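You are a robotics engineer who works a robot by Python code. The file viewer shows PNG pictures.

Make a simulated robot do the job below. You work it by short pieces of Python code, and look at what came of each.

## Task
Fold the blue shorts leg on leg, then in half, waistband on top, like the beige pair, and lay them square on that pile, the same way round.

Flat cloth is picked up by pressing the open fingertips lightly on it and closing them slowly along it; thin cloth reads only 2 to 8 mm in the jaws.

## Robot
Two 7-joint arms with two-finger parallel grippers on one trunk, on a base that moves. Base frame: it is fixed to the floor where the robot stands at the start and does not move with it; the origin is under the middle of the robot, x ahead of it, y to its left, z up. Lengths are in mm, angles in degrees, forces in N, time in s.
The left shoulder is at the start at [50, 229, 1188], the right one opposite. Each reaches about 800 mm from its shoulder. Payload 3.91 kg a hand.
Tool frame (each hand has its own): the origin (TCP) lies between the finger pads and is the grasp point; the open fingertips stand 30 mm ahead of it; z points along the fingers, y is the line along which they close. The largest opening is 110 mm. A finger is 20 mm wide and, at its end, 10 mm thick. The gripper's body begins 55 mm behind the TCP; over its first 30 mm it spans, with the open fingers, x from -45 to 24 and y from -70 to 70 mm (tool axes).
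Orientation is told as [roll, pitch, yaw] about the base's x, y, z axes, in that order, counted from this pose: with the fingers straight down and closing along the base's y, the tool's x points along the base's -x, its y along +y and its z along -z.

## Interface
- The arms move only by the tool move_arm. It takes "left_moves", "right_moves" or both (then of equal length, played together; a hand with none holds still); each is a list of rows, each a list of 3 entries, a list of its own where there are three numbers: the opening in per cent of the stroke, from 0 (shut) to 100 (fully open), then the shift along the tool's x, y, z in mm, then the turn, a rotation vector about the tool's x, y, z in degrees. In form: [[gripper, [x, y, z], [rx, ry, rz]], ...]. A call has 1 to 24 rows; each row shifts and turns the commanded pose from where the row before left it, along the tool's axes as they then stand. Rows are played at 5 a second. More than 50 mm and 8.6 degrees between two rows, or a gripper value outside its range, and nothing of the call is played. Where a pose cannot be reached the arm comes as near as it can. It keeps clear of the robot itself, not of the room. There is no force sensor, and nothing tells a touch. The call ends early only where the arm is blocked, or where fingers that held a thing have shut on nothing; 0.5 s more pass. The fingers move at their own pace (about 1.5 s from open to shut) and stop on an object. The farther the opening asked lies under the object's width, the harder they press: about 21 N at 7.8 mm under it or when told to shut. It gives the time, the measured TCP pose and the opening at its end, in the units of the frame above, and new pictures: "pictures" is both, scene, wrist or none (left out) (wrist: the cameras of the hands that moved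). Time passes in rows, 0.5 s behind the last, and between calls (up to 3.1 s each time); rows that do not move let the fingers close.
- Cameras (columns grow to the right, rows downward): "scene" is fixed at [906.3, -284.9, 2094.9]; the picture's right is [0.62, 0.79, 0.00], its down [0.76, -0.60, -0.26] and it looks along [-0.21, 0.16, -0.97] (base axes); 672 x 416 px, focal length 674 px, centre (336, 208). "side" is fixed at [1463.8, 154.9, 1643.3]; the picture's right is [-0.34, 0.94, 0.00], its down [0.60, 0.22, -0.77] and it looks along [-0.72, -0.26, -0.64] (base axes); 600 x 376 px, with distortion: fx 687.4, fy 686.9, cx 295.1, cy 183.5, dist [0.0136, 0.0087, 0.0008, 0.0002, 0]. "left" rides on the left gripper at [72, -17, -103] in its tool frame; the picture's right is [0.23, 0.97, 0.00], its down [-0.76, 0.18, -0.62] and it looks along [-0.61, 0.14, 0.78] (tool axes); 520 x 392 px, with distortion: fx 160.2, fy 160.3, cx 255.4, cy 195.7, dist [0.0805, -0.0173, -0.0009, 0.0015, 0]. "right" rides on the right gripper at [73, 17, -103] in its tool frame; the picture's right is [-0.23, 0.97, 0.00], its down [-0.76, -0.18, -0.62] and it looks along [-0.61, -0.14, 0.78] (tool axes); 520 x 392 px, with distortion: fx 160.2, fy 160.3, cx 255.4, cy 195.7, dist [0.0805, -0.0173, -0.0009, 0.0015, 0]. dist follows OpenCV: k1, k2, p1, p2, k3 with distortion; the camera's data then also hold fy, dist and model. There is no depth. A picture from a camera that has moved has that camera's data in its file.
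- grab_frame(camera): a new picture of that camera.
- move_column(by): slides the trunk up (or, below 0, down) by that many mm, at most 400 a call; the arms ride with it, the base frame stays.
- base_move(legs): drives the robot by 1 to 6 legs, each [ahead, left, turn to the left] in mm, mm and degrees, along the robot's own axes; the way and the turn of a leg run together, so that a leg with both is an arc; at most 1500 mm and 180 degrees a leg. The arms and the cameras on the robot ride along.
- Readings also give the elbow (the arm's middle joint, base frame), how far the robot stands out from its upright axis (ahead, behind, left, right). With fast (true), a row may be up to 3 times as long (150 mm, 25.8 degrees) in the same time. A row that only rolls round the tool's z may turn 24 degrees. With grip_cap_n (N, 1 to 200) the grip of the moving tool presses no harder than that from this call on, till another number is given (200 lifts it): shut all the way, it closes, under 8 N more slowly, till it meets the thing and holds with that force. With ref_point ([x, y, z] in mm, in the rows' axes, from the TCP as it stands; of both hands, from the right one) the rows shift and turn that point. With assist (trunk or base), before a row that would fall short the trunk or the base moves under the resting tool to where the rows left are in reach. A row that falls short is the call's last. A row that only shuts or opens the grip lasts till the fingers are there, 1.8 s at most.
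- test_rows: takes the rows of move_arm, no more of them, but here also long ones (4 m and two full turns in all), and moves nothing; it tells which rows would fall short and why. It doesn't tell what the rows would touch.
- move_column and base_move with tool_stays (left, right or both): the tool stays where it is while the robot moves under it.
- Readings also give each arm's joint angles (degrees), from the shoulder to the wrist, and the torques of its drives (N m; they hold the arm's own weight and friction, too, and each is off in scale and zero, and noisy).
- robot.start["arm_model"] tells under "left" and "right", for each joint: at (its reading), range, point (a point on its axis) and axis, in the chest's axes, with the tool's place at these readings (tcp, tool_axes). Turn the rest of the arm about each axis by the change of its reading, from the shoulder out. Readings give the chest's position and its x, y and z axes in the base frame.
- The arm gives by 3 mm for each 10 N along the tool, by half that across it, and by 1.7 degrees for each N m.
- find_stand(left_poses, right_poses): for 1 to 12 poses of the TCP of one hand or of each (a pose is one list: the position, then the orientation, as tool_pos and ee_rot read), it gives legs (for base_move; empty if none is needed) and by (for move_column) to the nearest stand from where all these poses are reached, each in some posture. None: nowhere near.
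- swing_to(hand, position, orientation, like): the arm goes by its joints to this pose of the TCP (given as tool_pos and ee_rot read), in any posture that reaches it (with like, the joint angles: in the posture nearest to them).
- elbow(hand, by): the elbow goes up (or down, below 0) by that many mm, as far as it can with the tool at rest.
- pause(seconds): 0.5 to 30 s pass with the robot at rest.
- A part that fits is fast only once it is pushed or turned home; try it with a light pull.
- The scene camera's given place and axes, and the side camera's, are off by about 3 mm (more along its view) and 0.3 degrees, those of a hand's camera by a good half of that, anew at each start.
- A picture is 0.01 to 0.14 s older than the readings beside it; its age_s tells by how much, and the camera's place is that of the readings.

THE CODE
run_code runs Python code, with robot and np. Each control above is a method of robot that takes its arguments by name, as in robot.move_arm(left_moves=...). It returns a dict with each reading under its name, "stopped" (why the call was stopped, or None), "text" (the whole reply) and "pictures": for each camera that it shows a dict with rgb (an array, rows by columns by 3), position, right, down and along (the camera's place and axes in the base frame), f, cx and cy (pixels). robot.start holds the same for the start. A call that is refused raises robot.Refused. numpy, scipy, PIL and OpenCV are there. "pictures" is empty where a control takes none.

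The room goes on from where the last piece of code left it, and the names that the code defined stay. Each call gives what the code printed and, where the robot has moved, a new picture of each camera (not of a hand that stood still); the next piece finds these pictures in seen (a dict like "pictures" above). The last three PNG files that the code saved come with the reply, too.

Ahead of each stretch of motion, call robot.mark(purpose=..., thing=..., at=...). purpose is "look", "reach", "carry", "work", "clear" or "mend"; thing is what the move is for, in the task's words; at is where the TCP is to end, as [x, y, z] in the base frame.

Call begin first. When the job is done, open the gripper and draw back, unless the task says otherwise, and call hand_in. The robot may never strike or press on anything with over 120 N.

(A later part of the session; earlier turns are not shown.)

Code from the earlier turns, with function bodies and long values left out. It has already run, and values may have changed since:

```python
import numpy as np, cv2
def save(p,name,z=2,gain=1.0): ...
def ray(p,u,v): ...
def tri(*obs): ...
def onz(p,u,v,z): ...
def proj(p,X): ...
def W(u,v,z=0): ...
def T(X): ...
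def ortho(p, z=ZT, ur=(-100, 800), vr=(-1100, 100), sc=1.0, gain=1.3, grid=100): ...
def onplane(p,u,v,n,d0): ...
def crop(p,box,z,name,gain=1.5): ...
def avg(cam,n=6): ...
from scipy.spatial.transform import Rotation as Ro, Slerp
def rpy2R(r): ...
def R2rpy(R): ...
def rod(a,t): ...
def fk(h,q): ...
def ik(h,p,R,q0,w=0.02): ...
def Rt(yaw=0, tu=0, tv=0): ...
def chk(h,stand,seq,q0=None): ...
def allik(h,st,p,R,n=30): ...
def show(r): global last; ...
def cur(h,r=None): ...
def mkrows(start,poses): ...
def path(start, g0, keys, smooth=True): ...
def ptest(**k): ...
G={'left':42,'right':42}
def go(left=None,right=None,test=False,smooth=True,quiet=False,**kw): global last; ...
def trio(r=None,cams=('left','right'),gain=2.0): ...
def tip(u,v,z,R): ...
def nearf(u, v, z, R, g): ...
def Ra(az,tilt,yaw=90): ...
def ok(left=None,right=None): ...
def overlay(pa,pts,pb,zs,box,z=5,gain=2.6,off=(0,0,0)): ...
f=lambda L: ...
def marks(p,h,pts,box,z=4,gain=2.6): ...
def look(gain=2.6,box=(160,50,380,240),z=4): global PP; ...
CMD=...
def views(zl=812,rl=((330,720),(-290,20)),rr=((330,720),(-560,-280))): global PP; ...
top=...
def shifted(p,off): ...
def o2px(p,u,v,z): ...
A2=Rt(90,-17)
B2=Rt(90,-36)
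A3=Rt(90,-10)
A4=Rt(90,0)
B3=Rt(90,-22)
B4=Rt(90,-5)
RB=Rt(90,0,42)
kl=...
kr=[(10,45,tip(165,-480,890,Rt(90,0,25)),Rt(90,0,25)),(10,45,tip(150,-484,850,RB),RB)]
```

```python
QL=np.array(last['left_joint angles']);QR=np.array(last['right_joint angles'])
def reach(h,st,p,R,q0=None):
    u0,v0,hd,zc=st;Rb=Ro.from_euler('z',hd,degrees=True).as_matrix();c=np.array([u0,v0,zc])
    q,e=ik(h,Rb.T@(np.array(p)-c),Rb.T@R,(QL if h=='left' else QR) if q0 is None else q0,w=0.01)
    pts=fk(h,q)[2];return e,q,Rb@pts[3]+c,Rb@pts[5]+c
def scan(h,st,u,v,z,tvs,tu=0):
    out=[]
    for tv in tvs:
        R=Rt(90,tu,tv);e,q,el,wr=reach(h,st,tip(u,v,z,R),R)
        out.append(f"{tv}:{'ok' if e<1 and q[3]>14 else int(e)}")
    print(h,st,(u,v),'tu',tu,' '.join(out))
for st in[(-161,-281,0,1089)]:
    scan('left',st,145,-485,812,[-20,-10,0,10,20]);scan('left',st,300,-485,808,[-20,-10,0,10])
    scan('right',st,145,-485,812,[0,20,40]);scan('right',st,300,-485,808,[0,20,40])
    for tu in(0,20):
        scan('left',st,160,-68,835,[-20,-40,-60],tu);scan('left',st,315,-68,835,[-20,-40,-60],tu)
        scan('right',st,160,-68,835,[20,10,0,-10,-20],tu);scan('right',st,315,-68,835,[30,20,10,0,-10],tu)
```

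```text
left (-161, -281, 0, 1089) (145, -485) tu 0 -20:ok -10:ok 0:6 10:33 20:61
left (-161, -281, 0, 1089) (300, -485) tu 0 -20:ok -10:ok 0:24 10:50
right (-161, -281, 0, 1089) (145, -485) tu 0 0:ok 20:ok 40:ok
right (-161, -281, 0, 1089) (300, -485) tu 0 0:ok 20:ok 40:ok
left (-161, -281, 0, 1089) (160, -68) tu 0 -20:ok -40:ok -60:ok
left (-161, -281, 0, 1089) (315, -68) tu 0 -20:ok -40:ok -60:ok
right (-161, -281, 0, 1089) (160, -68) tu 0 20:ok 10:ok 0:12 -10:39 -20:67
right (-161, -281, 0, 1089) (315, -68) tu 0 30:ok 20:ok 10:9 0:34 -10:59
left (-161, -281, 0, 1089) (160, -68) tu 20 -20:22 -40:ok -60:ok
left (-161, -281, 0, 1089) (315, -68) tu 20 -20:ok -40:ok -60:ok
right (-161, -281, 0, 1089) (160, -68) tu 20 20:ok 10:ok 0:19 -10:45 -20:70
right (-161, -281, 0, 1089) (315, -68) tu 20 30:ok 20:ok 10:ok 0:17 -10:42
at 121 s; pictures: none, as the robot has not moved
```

```python
RB=Rt(90,0,38);RA=Rt(90,0,-6)
kl=[(4,5,(364,-258,880),Rt(90)),(2,0,(362,-270,853),Rt(90)),(4,0,(400,-270,840),Rt(90)),(3,15,(385,-280,885),Rt(90)),(8,44,tip(146,-478,850,RA),RA)]
kr=[(13,46,tip(300,-505,875,Rt(90,0,30)),Rt(90,0,30)),(8,46,tip(280,-488,850,RB),RB)]
if ok(kl,kr):
    robot.mark(purpose='reach',thing='waistband of the blue shorts',at=W(145,-482,841).tolist())
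    r=go(left=kl,right=kr);look(box=(120,0,420,240),z=3,gain=2.2)
    PS=top();PD=avg('side',4);crop(PD,(40,120,440,376),3,'b.png',2.2)
```

```text
Traceback (most recent call last):
  File "code54", line 7, in <module>
    r=go(left=kl,right=kr);look(box=(120,0,420,240),z=3,gain=2.2)
  File "code14", line 10, in go
    r=robot.move_arm(**a,**kw)
Refused: row 1 steps farther than a row can; nothing moved
at 121 s; pictures: scene, side
```

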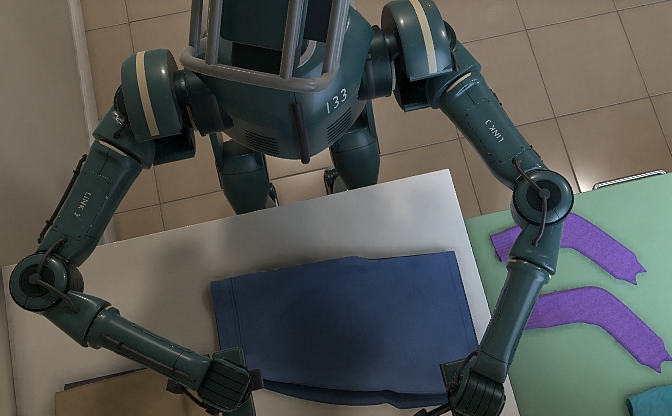

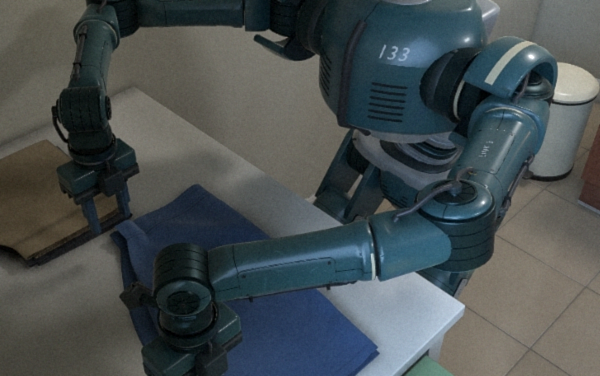

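```python
def maxstep(h,k):
    rows=mkrows(CMD[h],path(CMD[h],G[h],k));return max(np.linalg.norm(r[1]) for r in rows),max(np.linalg.norm(r[2]) for r in rows)
kl=[(5,5,(364,-258,880),Rt(90)),(1,0,(361,-268,858),Rt(90)),(4,0,(400,-270,840),Rt(90)),(2,15,(390,-274,880),Rt(90)),(6,30,(195,-360,900),Rt(90,0,-3)),(6,44,tip(144,-478,850,RA),RA)]
kr=[(14,46,tip(300,-505,875,Rt(90,0,30)),Rt(90,0,30)),(10,46,tip(284,-488,850,RB),RB)]
print(maxstep('left',kl),maxstep('right',kr))
if ok(kl,kr):
    r=go(left=kl,right=kr);look(box=(120,0,420,240),z=3,gain=2.2)
    PS=top();PD=avg('side',4);crop(PD,(40,120,440,376),3,'b.png',2.2)
```

```text
(np.float64(46.23215980245786), np.float64(0.5)) (np.float64(6.964524391514471), np.float64(2.143))
t 126.3 stopped None
left T [ 144.2 -474.6  879.6] rpyT [-0.1  6.  90.1] w 49.1 q [  98.  -17. -100.   85.  -83.   73.   10.] elb [ 176. -161. 1125.] tq [11.81, 0.11, 6.24, -0.05, -0.08, -0.26, -0.1]
right T [ 284.2 -507.6  873.8] rpyT [ -0.2 -38.   90.2] w 50.5 q [ 75.  66. -83. 102. 116. -64. -63.] elb [  31. -784. 1054.] tq [9.44, 0.78, 5.96, 0.81, 0.45, 0.39, 0.04]
base [-161.3 -282.4] hd 0.2 chest [-161.6 -280.9 1088.9] [500.0, 300.0, 300.0, 570.0]
left off cmd [ 0.2  0.2 -0.2]
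right off cmd [ 0.2 -1.2  0.2]
at 126 s; pictures: scene, right, left, side, a.png, c.png, b.png
```

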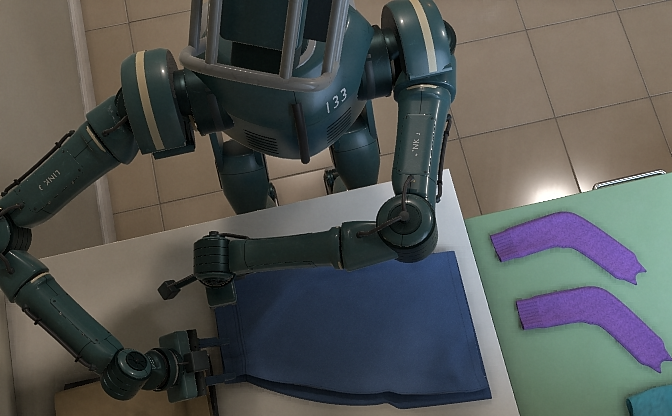

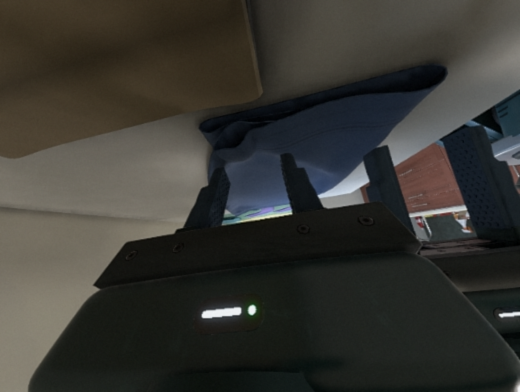

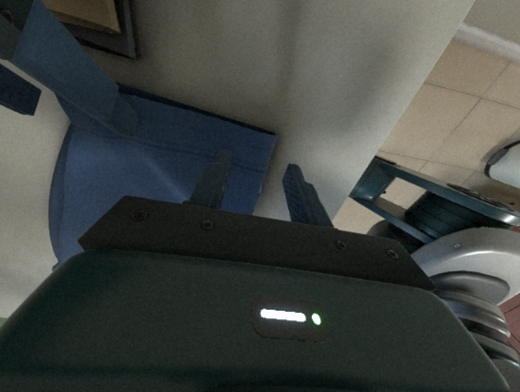

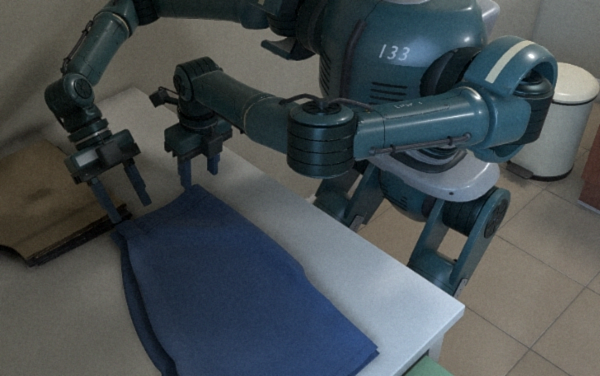

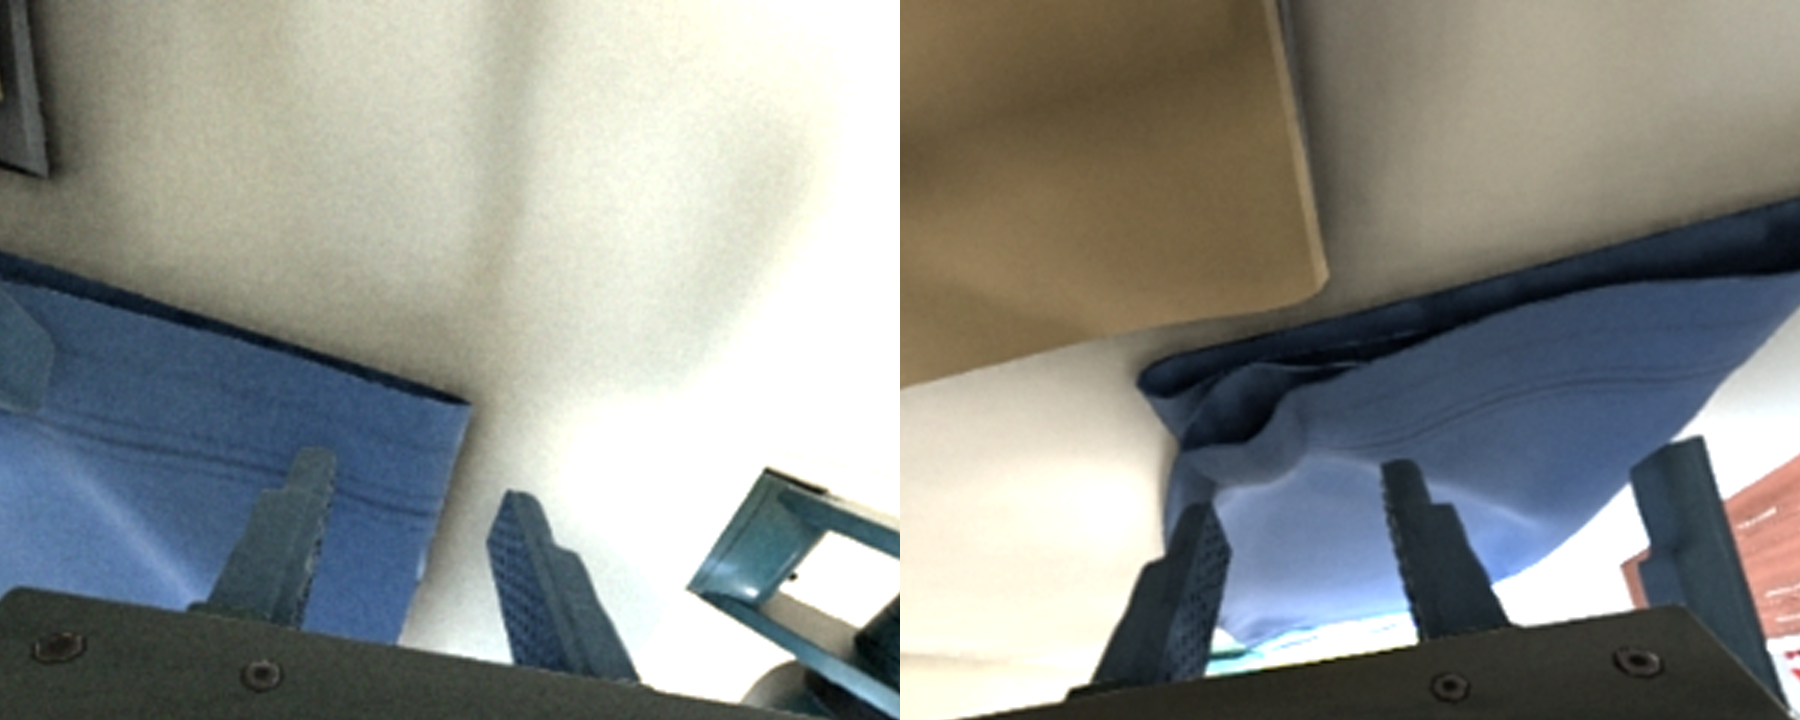

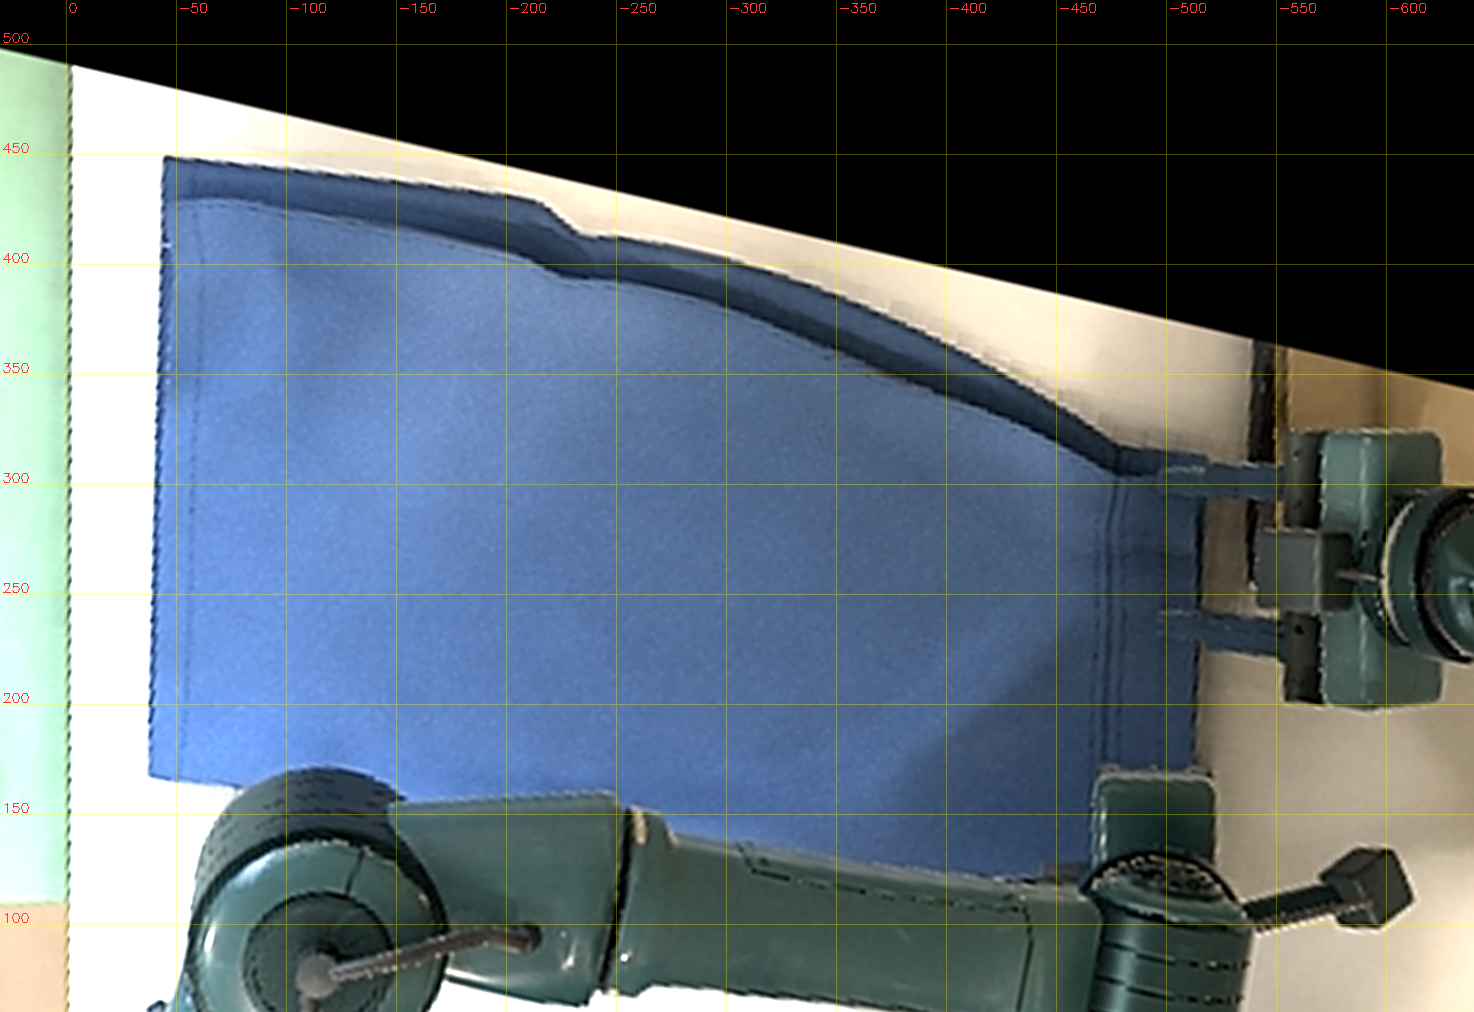

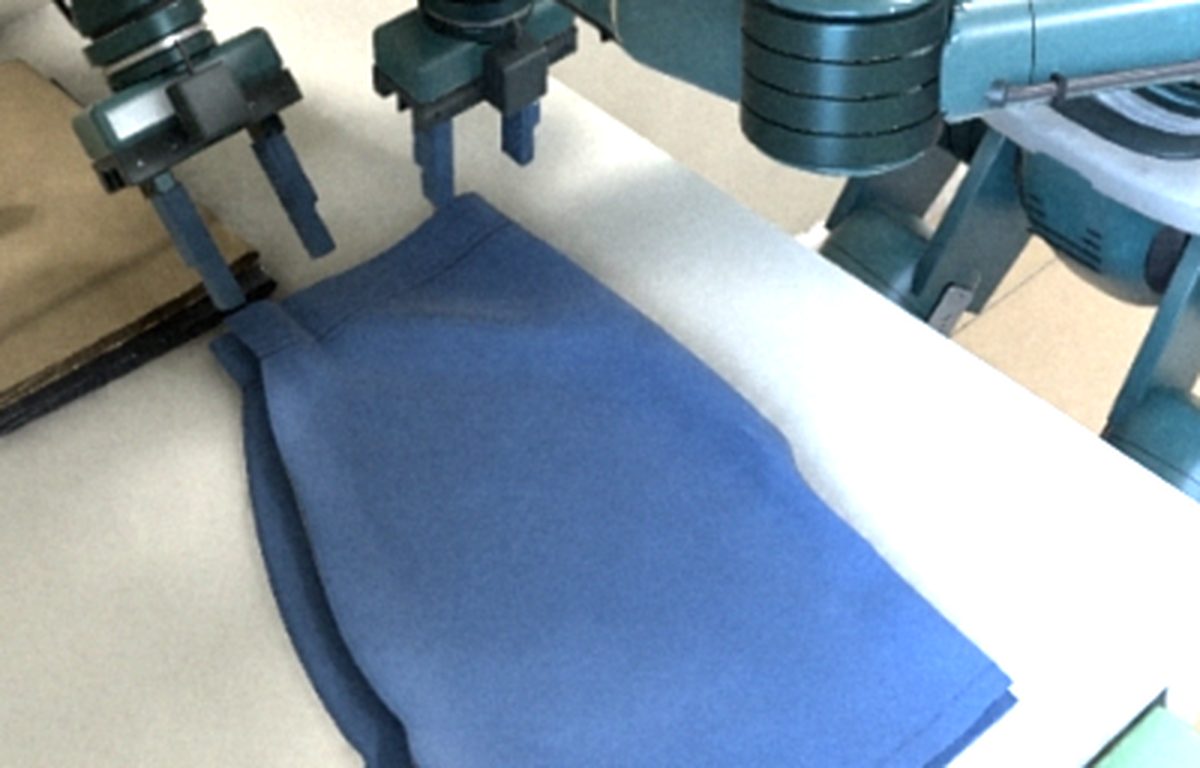

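```python
for z in(815,825): print('L tube end',T(onz(PP['left'],120+470/3-.5,404/3-.5,z)),'seam',T(onz(PP['left'],120+440/3-.5,513/3-.5,z)))
for z in(803,809): print('R corner',T(onz(PP['right'],120+(1139-900)/3-.5,383/3-.5,z)),T(onz(PP['right'],120+(1500-900)/3-.5,278/3-.5,z)))
RA2=Rt(90,0,-6)
kl=[(5,44,tip(144,-482,811,RA2),RA2)];kr=[(5,46,tip(291,-486,811,RB),RB)]
print(ok(kl,kr))
# whole fold, for reach
kl2=kl+[(8,0,tip(154,-482,811,RA2),RA2),(8,0,tip(154,-390,915,Rt(90,5,-15)),Rt(90,5,-15)),(8,0,tip(156,-275,1020,Rt(90,8,-30)),Rt(90,8,-30))]
kr2=kr+[(8,0,tip(281,-486,811,RB),RB),(8,0,tip(282,-395,920,Rt(90,0,25)),Rt(90,0,25)),(8,0,tip(285,-277,1028,Rt(90,0,10)),Rt(90,0,10))]
def thin(h,k,n=24):
    ps=path(CMD[h],G[h],k);idx=np.linspace(0,len(ps)-1,min(n,len(ps))).round().astype(int);return [ps[i] for i in idx]
print(ok(thin('left',kl2),thin('right',kr2)))
for tv,tu in[(20,0),(15,10),(10,20),(5,25)]:
    kl3=kl2+[(8,0,tip(160,-85,835,Rt(90,8,-58)),Rt(90,8,-58))];kr3=kr2+[(8,0,tip(290,-78,835,Rt(90,tu,tv)),Rt(90,tu,tv))]
    print(tv,tu,ok(thin('left',kl3),thin('right',kr3)))
```

```text
L tube end [ 127.5 -505.5  815. ] seam [ 126.9 -464.2  815. ]
L tube end [ 129.4 -507.2  825. ] seam [ 128.8 -468.3  825. ]
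R corner [ 330.  -501.7  803. ] [ 220.1 -505.1  803. ]
R corner [ 326.5 -508.7  809. ] [ 222.7 -511.9  809. ]
True
True
20 0 True
15 10 True
10 20 True
5 25 True
at 126 s; pictures: scene, side
```

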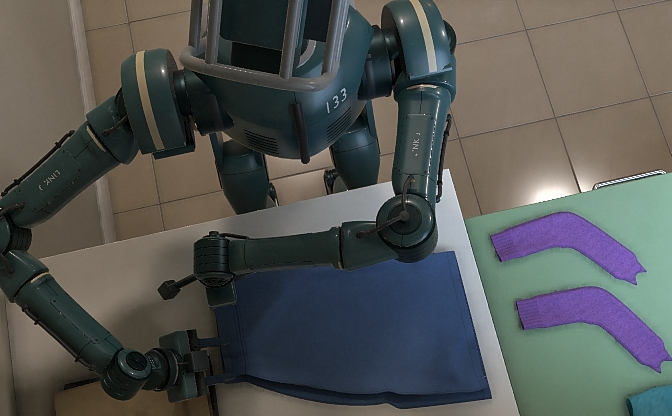

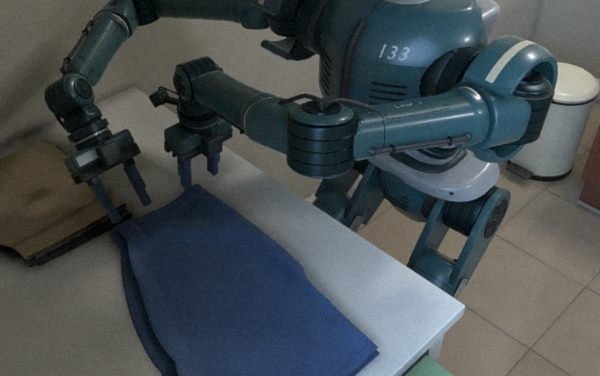

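```python
kl=[(5,44,tip(146,-482,811,RA2),RA2),(1,44,tip(146,-482,811,RA2),RA2)];kr=[(3,46,tip(290,-484,822,RB),RB),(3,46,tip(292,-483,810.5,RB),RB)]
r=go(left=kl,right=kr,pictures='wrist')
dz=cur('right')[0][2]-CMD['right'][0][2]
print('dz',dz)
if 1.0<dz<6 and not r['stopped']:
    kl=[(9,0,tip(153,-482,811,RA2),RA2),(1,0,tip(153,-482,811,RA2),RA2)];kr=[(9,0,tip(280,-483,811,RB),RB),(1,0,tip(280,-483,811,RB),RB)]
    r=go(left=kl,right=kr)
look(box=(150,50,390,240),z=4,gain=2.6)
PD=avg('side',4);crop(PD,(60,130,260,290),6,'b.png',2.4)
```

```text
t 127.8 stopped None
left T [ 145.7 -478.7  841.5] rpyT [-0.2  6.1 90.1] w 49.4 q [  94.  -19. -104.   82.  -86.   70.   10.] elb [ 175. -168. 1103.] tq [11.22, -0.2, 6.26, 0.27, -0.06, -0.17, -0.11]
right T [ 291.9 -502.2  837. ] rpyT [ -0.2 -38.2  90.1] w 50.5 q [ 71.  63. -84.  98. 115. -61. -66.] elb [  40. -776. 1039.] tq [7.09, 1.28, 4.26, -0.57, -0.53, 0.41, -0.15]
base [-161.4 -282.5] hd 0.2 chest [-162.2 -280.7 1089.1] [510.0, 300.0, 300.0, 560.0]
left off cmd [-0.3  0.2  0.7]
right off cmd [-0.1 -0.7  2.9]
dz 2.8596773917983
t 135.5 stopped None
left T [ 153.2 -478.4  842. ] rpyT [ 0.3  6.1 90.1] w 5.9 q [  94.  -18. -104.   81.  -85.   70.    8.] elb [ 175. -167. 1102.] tq [11.71, -0.44, 5.96, -0.23, -0.15, -0.13, -0.17]
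right T [ 281.3 -502.   837.5] rpyT [ -0.6 -38.3  90.2] w 7.6 q [ 70.  65. -84. 101. 114. -60. -66.] elb [  32. -782. 1041.] tq [6.47, 2.48, 3.63, 0.59, -0.11, -0.52, 0.02]
base [-161.3 -282.4] hd 0.2 chest [-161.8 -280.6 1088.9] [500.0, 300.0, 300.0, 560.0]
left off cmd [0.2 0.5 1.2]
right off cmd [ 1.3 -0.5  2.9]
at 136 s; pictures: scene, right, left, side, a.png, b.png
```

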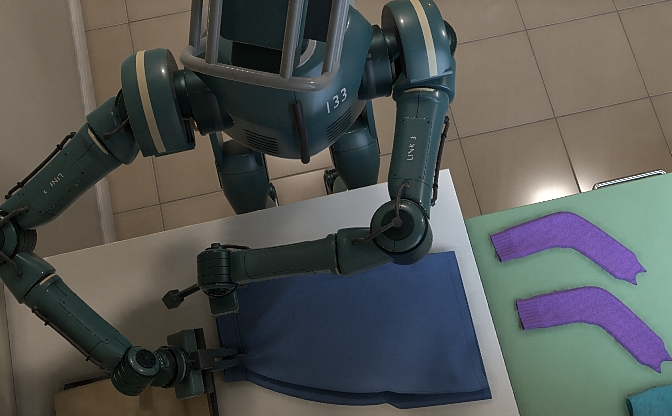

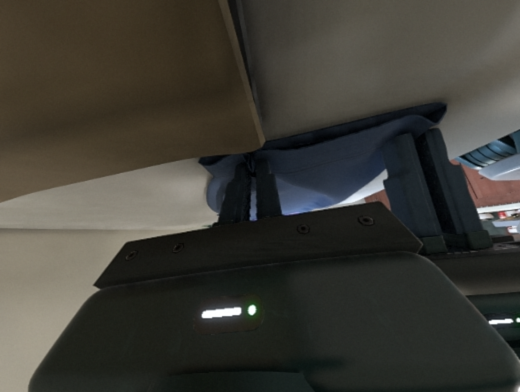

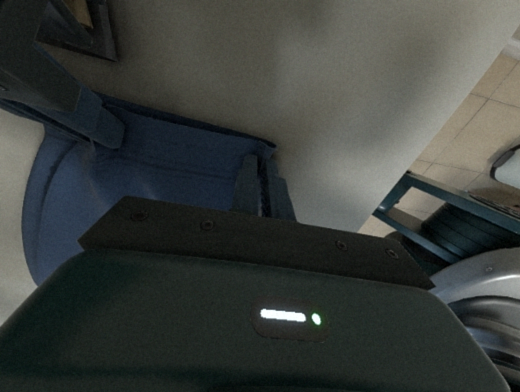

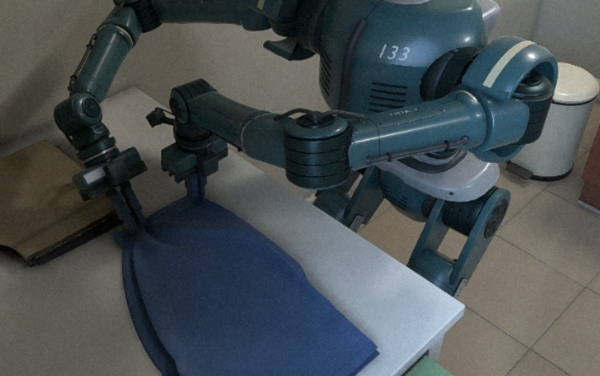

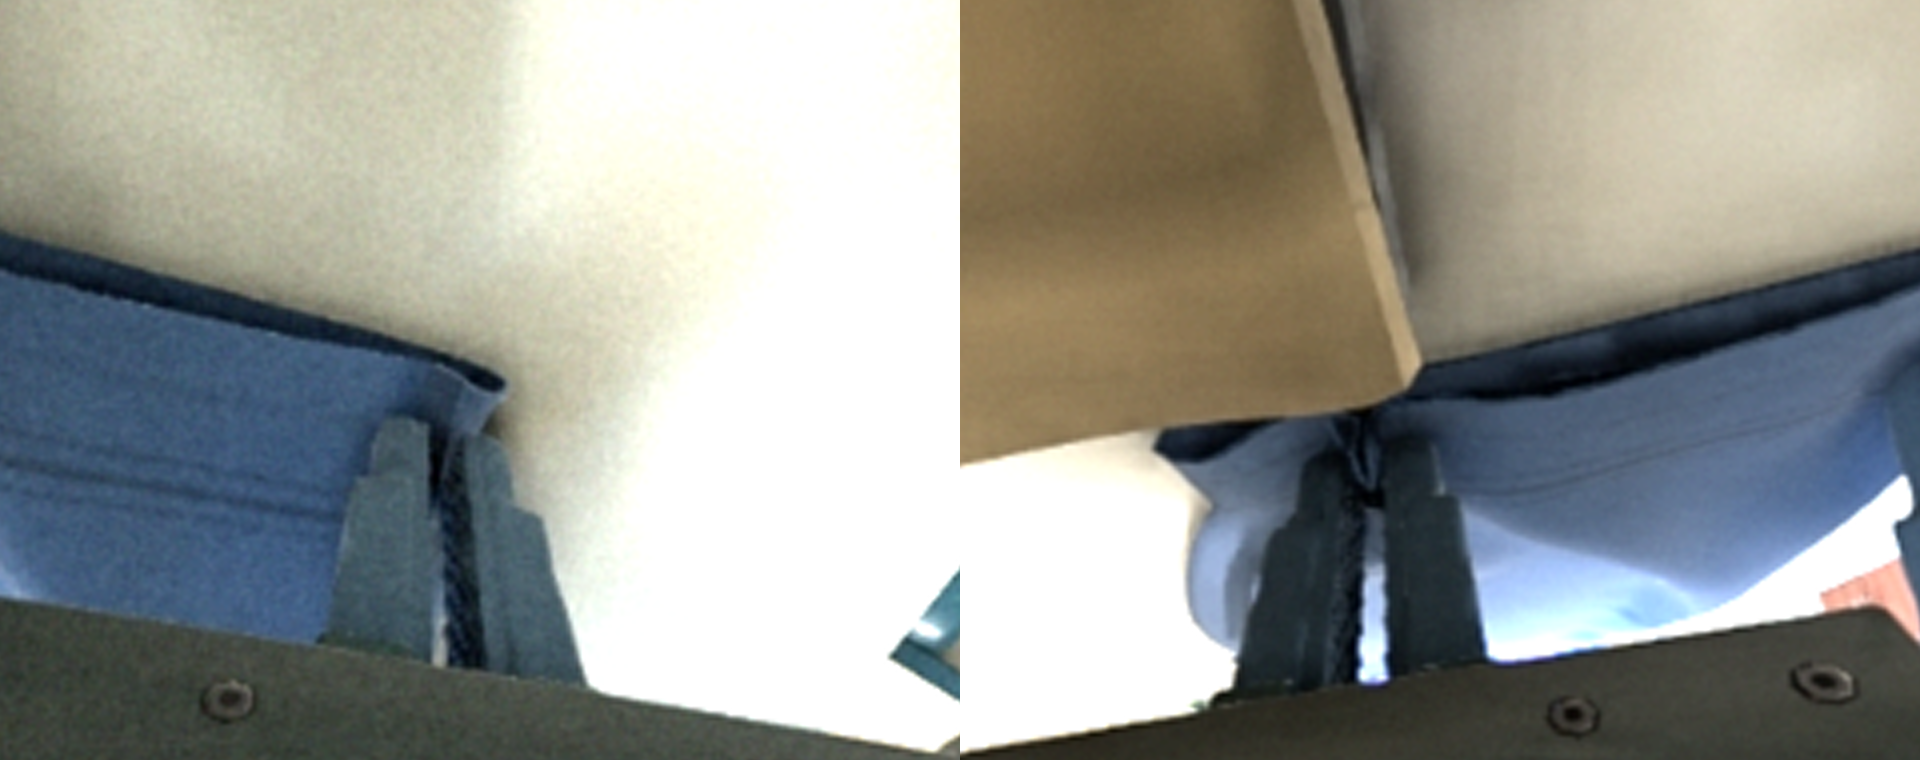

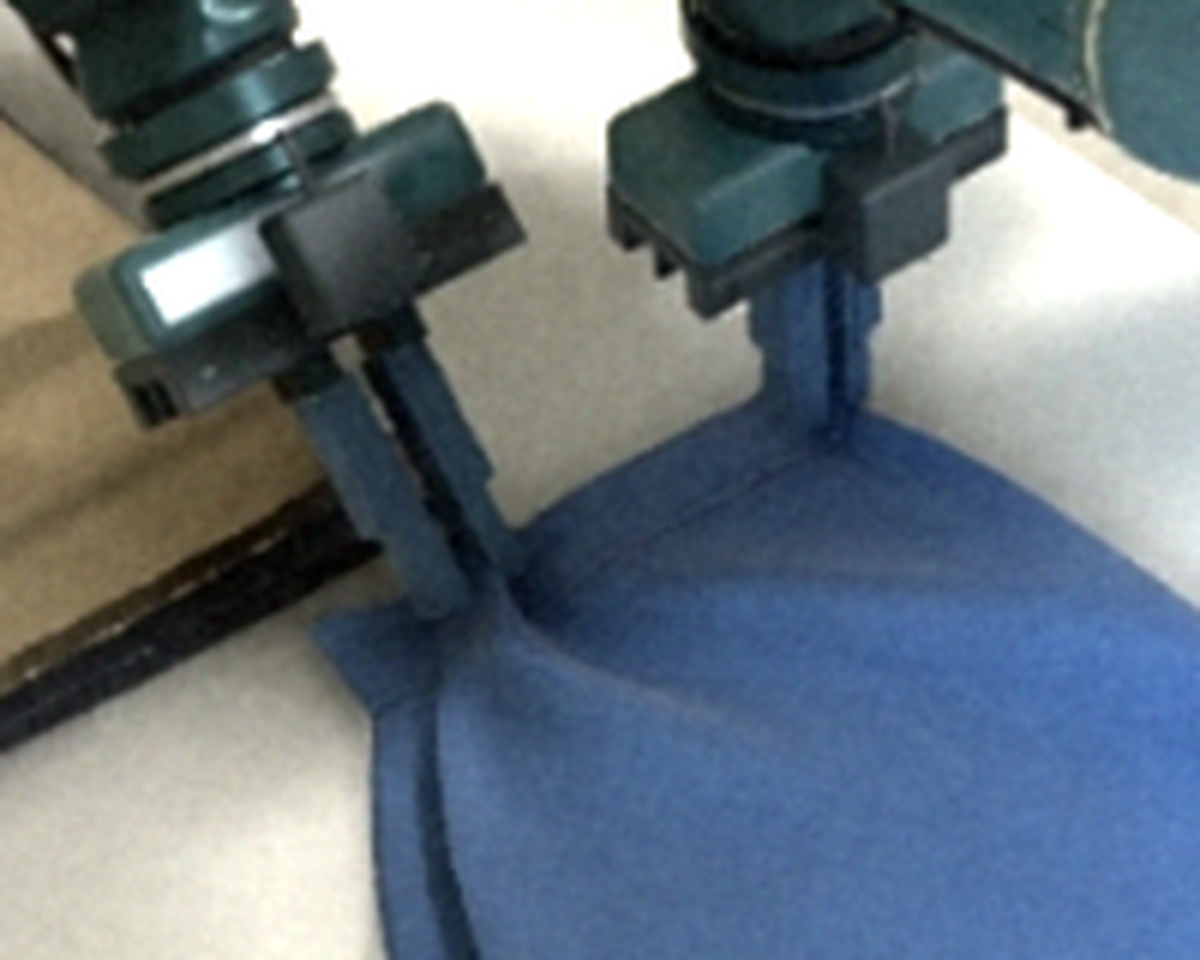

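```python
RB2=Rt(90,-4,38)
kr=[(1,0,tip(280,-483,820,RB),RB),(4,44,tip(291,-483,822,RB2),RB2),(3,44,tip(291,-483,808.3,RB2),RB2)]
if ok(None,kr):
    robot.mark(purpose='mend',thing='far waistband corner of the blue shorts',at=W(*kr[-1][2]).tolist())
    r=go(right=kr,smooth=False)
    look(box=(150,50,390,240),z=4,gain=2.6)
    PD=avg('side',4);crop(PD,(60,130,260,290),6,'b.png',2.4)
```

```text
t 137.3 stopped None
left T [ 153.1 -478.4  842.2] rpyT [ 0.3  6.1 90.1] w 5.9 q [  94.  -18. -104.   81.  -85.   70.    8.] elb [ 175. -167. 1102.] tq [11.15, 0.4, 6.11, -0.66, -0.15, -0.23, -0.12]
right T [ 292.6 -501.7  835.7] rpyT [  3.4 -38.   90.4] w 48.6 q [ 73.  61. -86.  95. 118. -65. -68.] elb [  52. -770. 1040.] tq [7.17, 1.63, 4.11, -0.01, -0.17, 0.29, -0.08]
base [-161.3 -282.4] hd 0.2 chest [-162.1 -280.6 1088.5] [520.0, 300.0, 300.0, 550.0]
right off cmd [-0.5 -0.3  3.8]
at 137 s; pictures: scene, right, side, a.png, b.png
```

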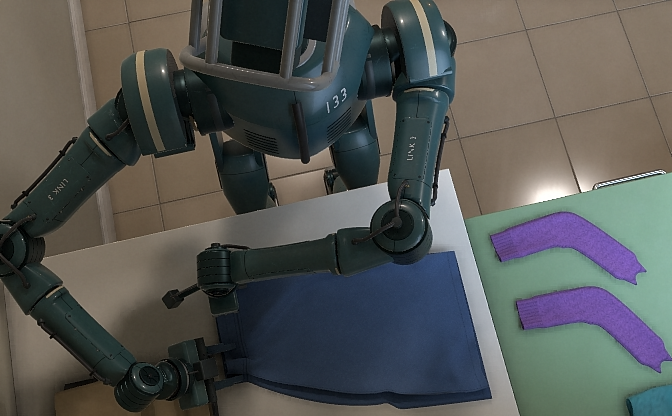

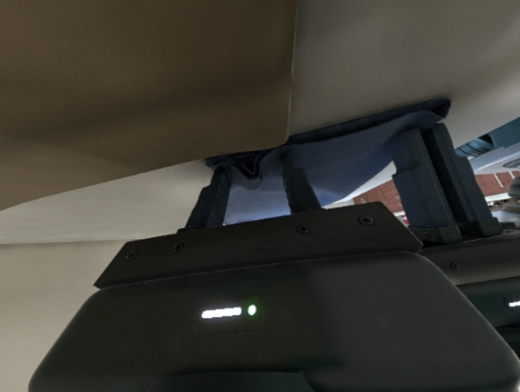

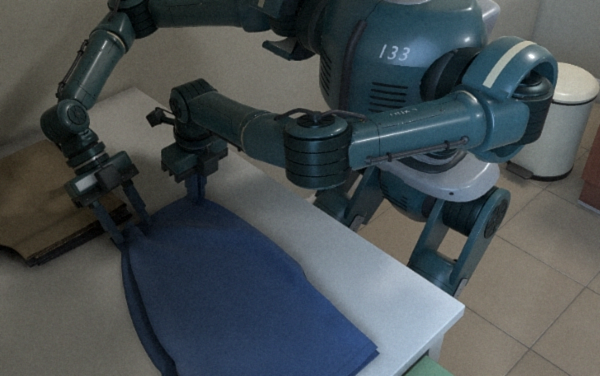

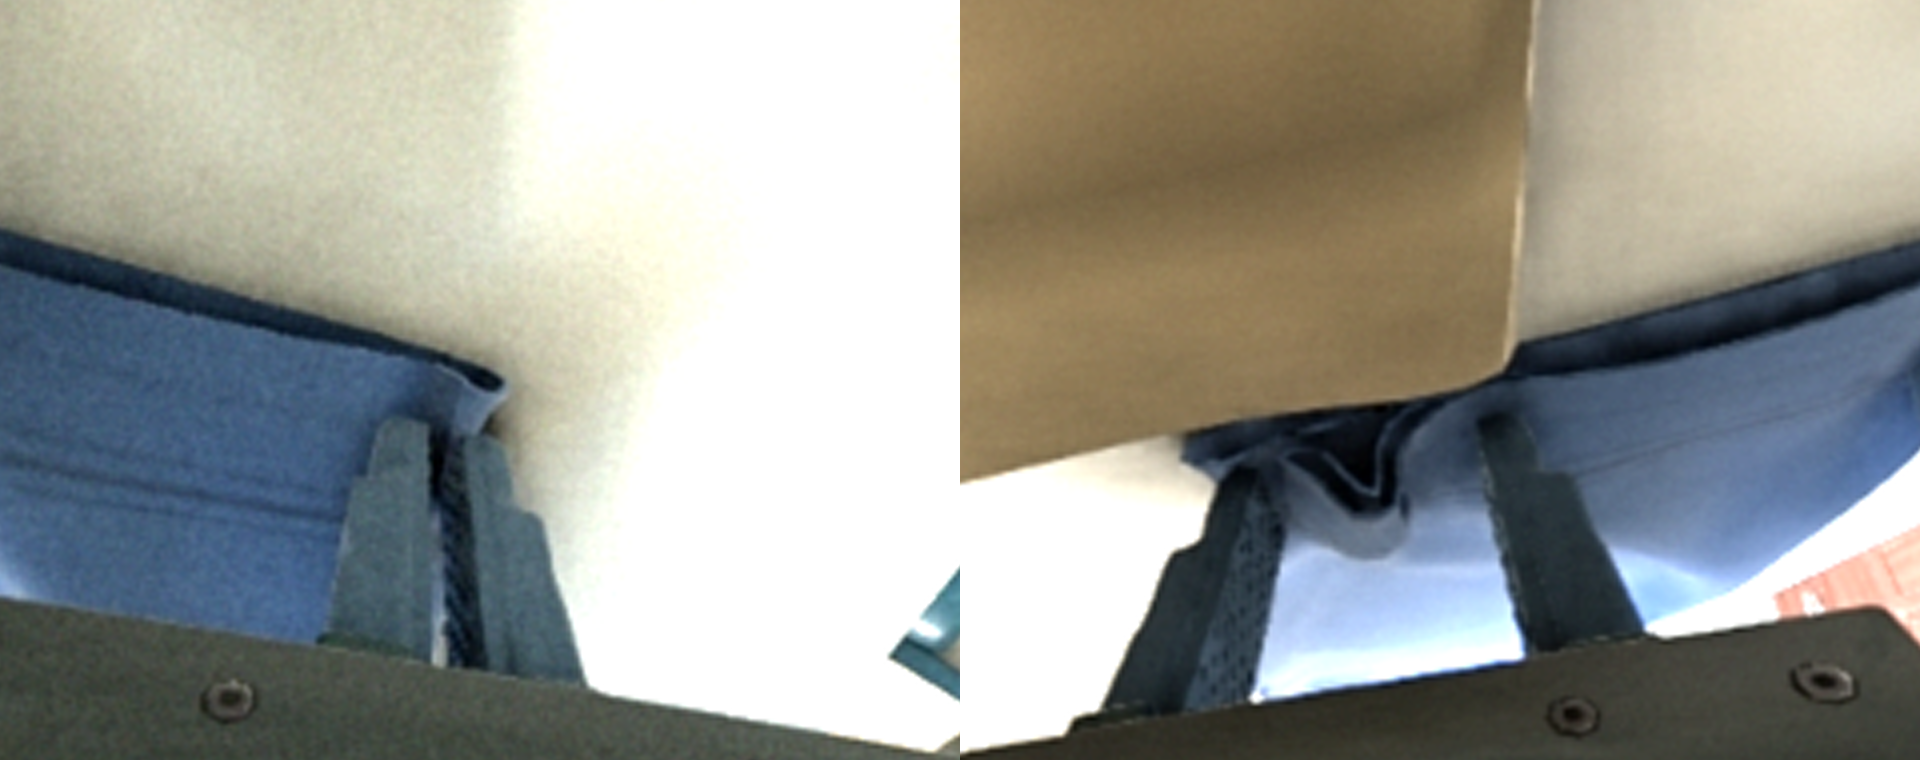

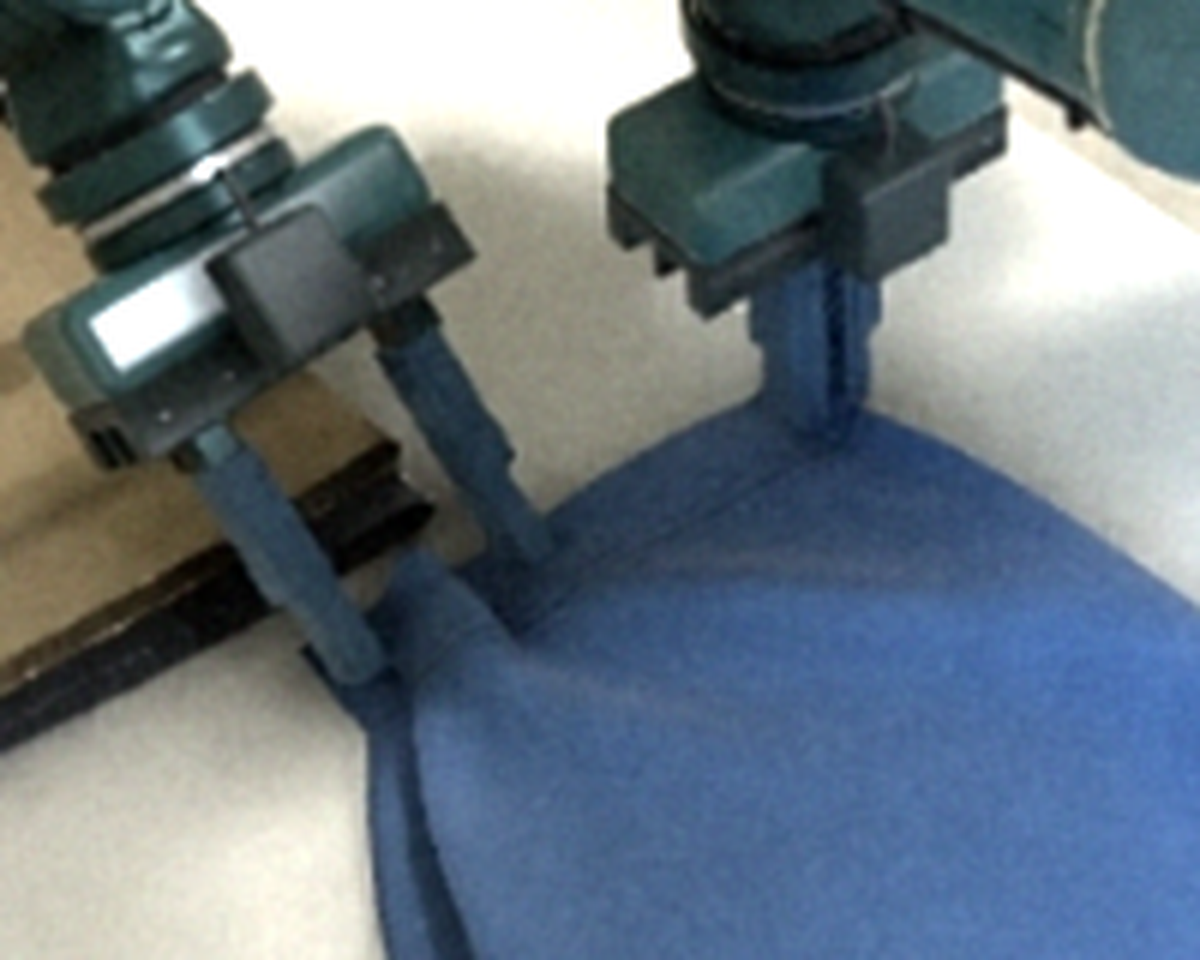

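```python
RB3=Rt(90,-9,38)
kr=[(10,0,tip(275,-483,808.8,RB3),RB3),(1,0,tip(275,-483,808.8,RB3),RB3)]
if ok(None,kr):
    r=go(right=kr,smooth=False)
    look(box=(150,50,390,240),z=4,gain=2.6)
    PD=avg('side',4);crop(PD,(60,130,260,290),6,'b.png',2.4)
```

```text
t 139.8 stopped None
left T [ 153.3 -478.3  842. ] rpyT [ 0.3  6.1 90.1] w 5.9 q [  94.  -18. -104.   81.  -85.   70.    8.] elb [ 175. -167. 1101.] tq [11.33, -0.13, 6.12, -0.56, -0.05, -0.11, -0.06]
right T [ 282.1 -501.6  835.4] rpyT [  8.6 -38.4  90.2] w 9.2 q [ 72.  60. -85.  93. 120. -70. -70.] elb [  56. -767. 1038.] tq [6.72, 1.7, 3.02, 0.95, -0.52, -0.56, 0.04]
base [-161.3 -282.4] hd 0.2 chest [-162.  -280.6 1088.2] [520.0, 300.0, 300.0, 550.0]
right off cmd [ 2.4 -0.3  3.3]
at 140 s; pictures: scene, right, side, a.png, b.png
```

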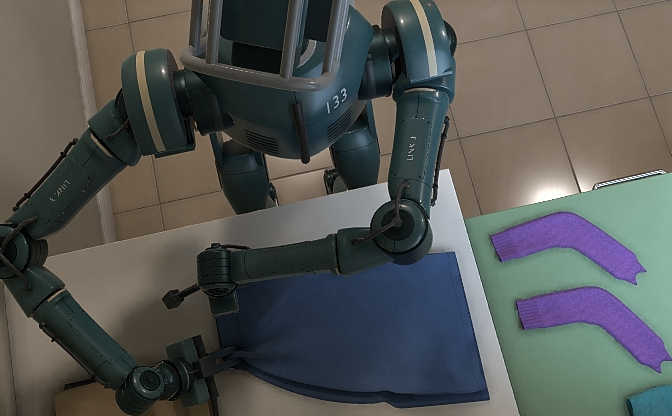

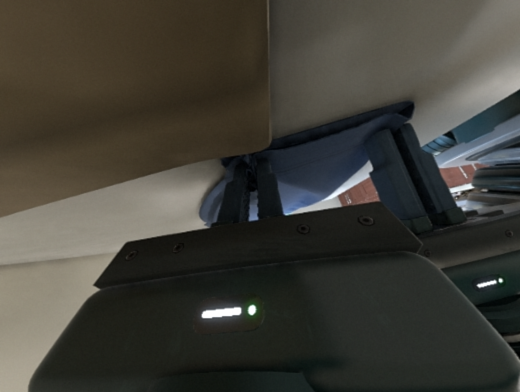

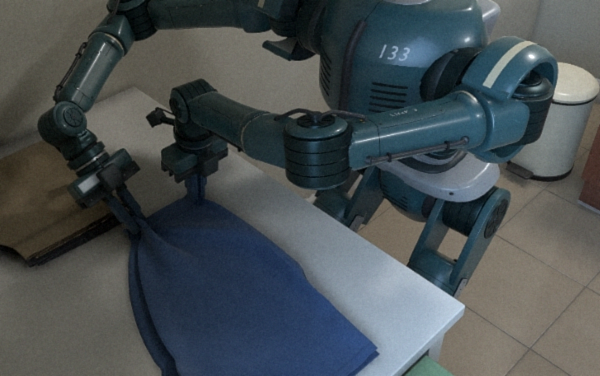

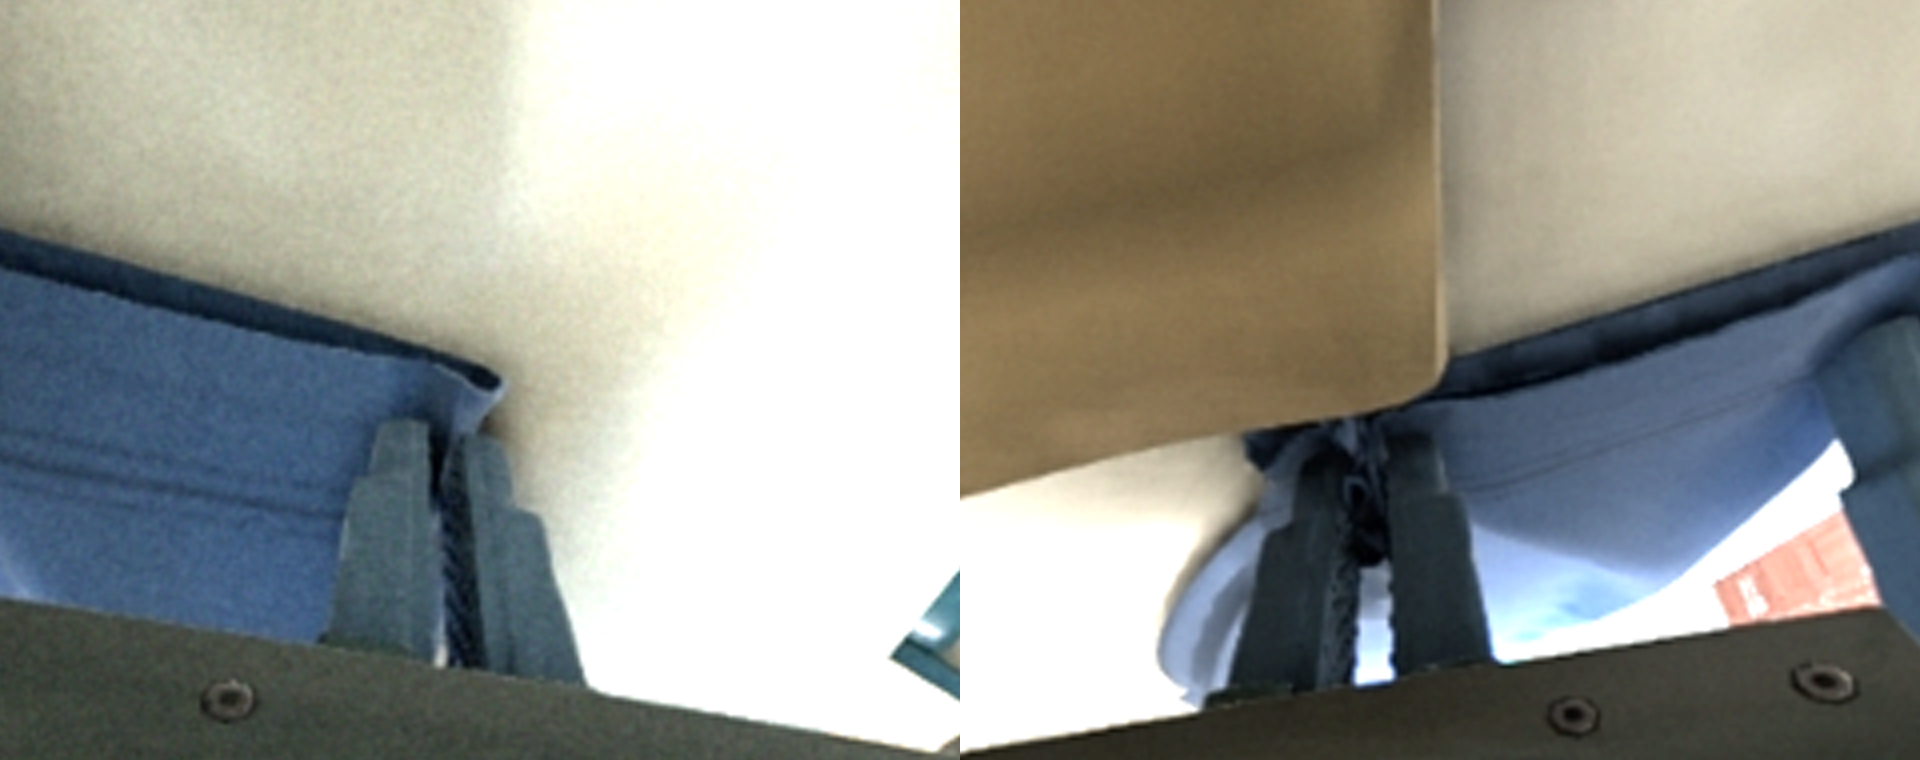

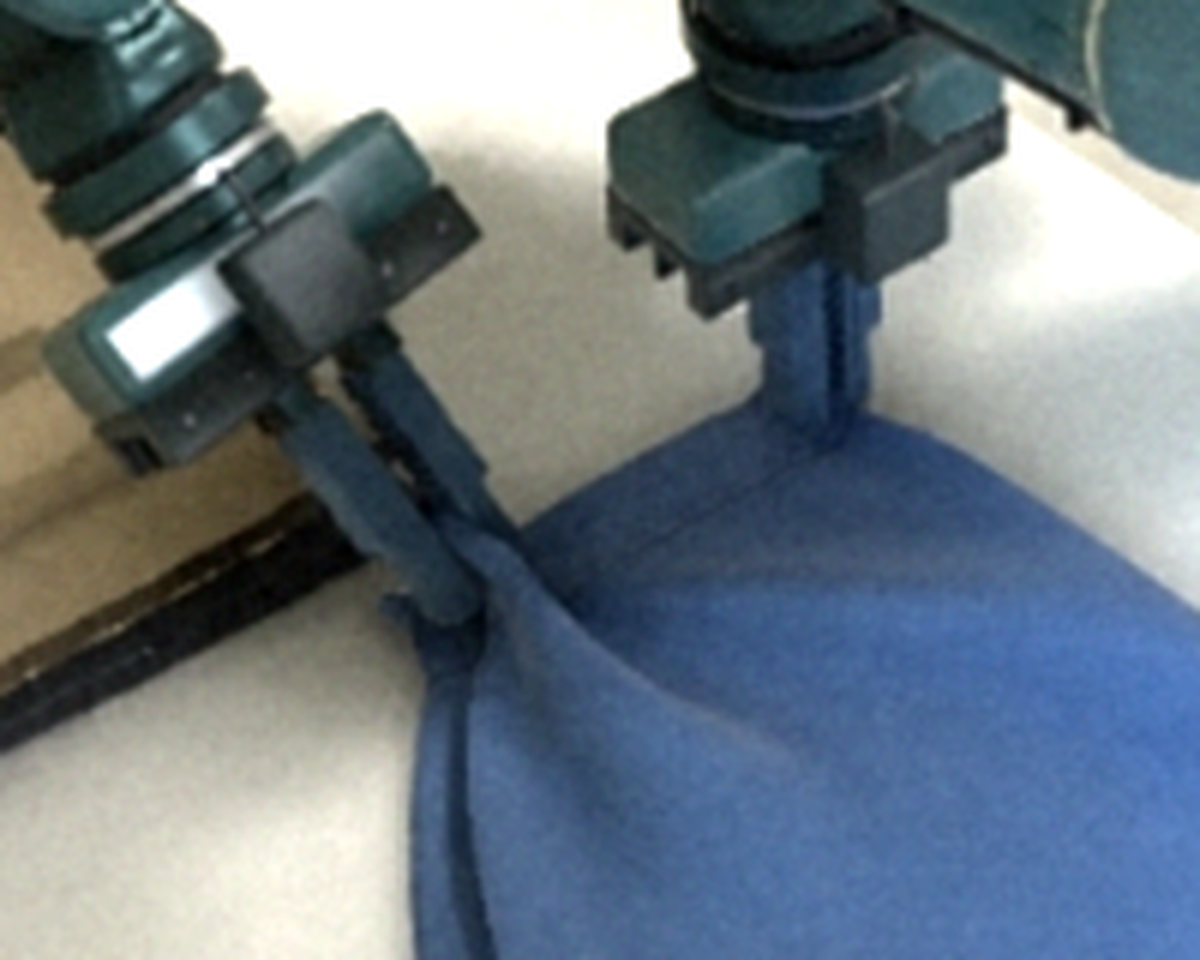

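```python
A1=Rt(90,5,-12);B1=Rt(90,-3,30)
kl=[(2,0,tip(153,-476,832,RA2),RA2),(6,0,tip(153,-395,918,A1),A1)]
kr=[(2,0,tip(277,-478,834,RB3),RB3),(6,0,tip(279,-398,925,B1),B1)]
if ok(kl,kr):
    robot.mark(purpose='work',thing='fold the blue shorts in half',at=W(280,-80,865).tolist())
    r=go(left=kl,right=kr)
    look(box=(100,20,420,240),z=3,gain=2.6)
    PD=avg('side',4);crop(PD,(60,100,400,376),4,'b.png',2.4)
```

```text
t 141.9 stopped None
left T [ 151.1 -388.6  947.5] rpyT [-4.9 11.7 89.8] w 3.8 q [106.   2. -95. 108. -83.  71.  16.] elb [ 185.  -57. 1174.] tq [12.13, 0.17, 6.41, -0.79, 0.05, -0.12, -0.14]
right T [ 280.2 -413.7  951.1] rpyT [  2.9 -30.1  90.3] w 8.9 q [ 88.  51. -83. 105. 111. -74. -39.] elb [  99. -739. 1084.] tq [10.36, -0.58, 6.44, -0.62, 0.36, 0.7, -0.04]
base [-161.3 -282.4] hd 0.2 chest [-161.8 -281.1 1088.3] [500.0, 300.0, 300.0, 520.0]
left off cmd [0.7 0.2 0.3]
right off cmd [-0.4 -0.7  0.2]
at 142 s; pictures: scene, right, left, side, a.png, b.png
```

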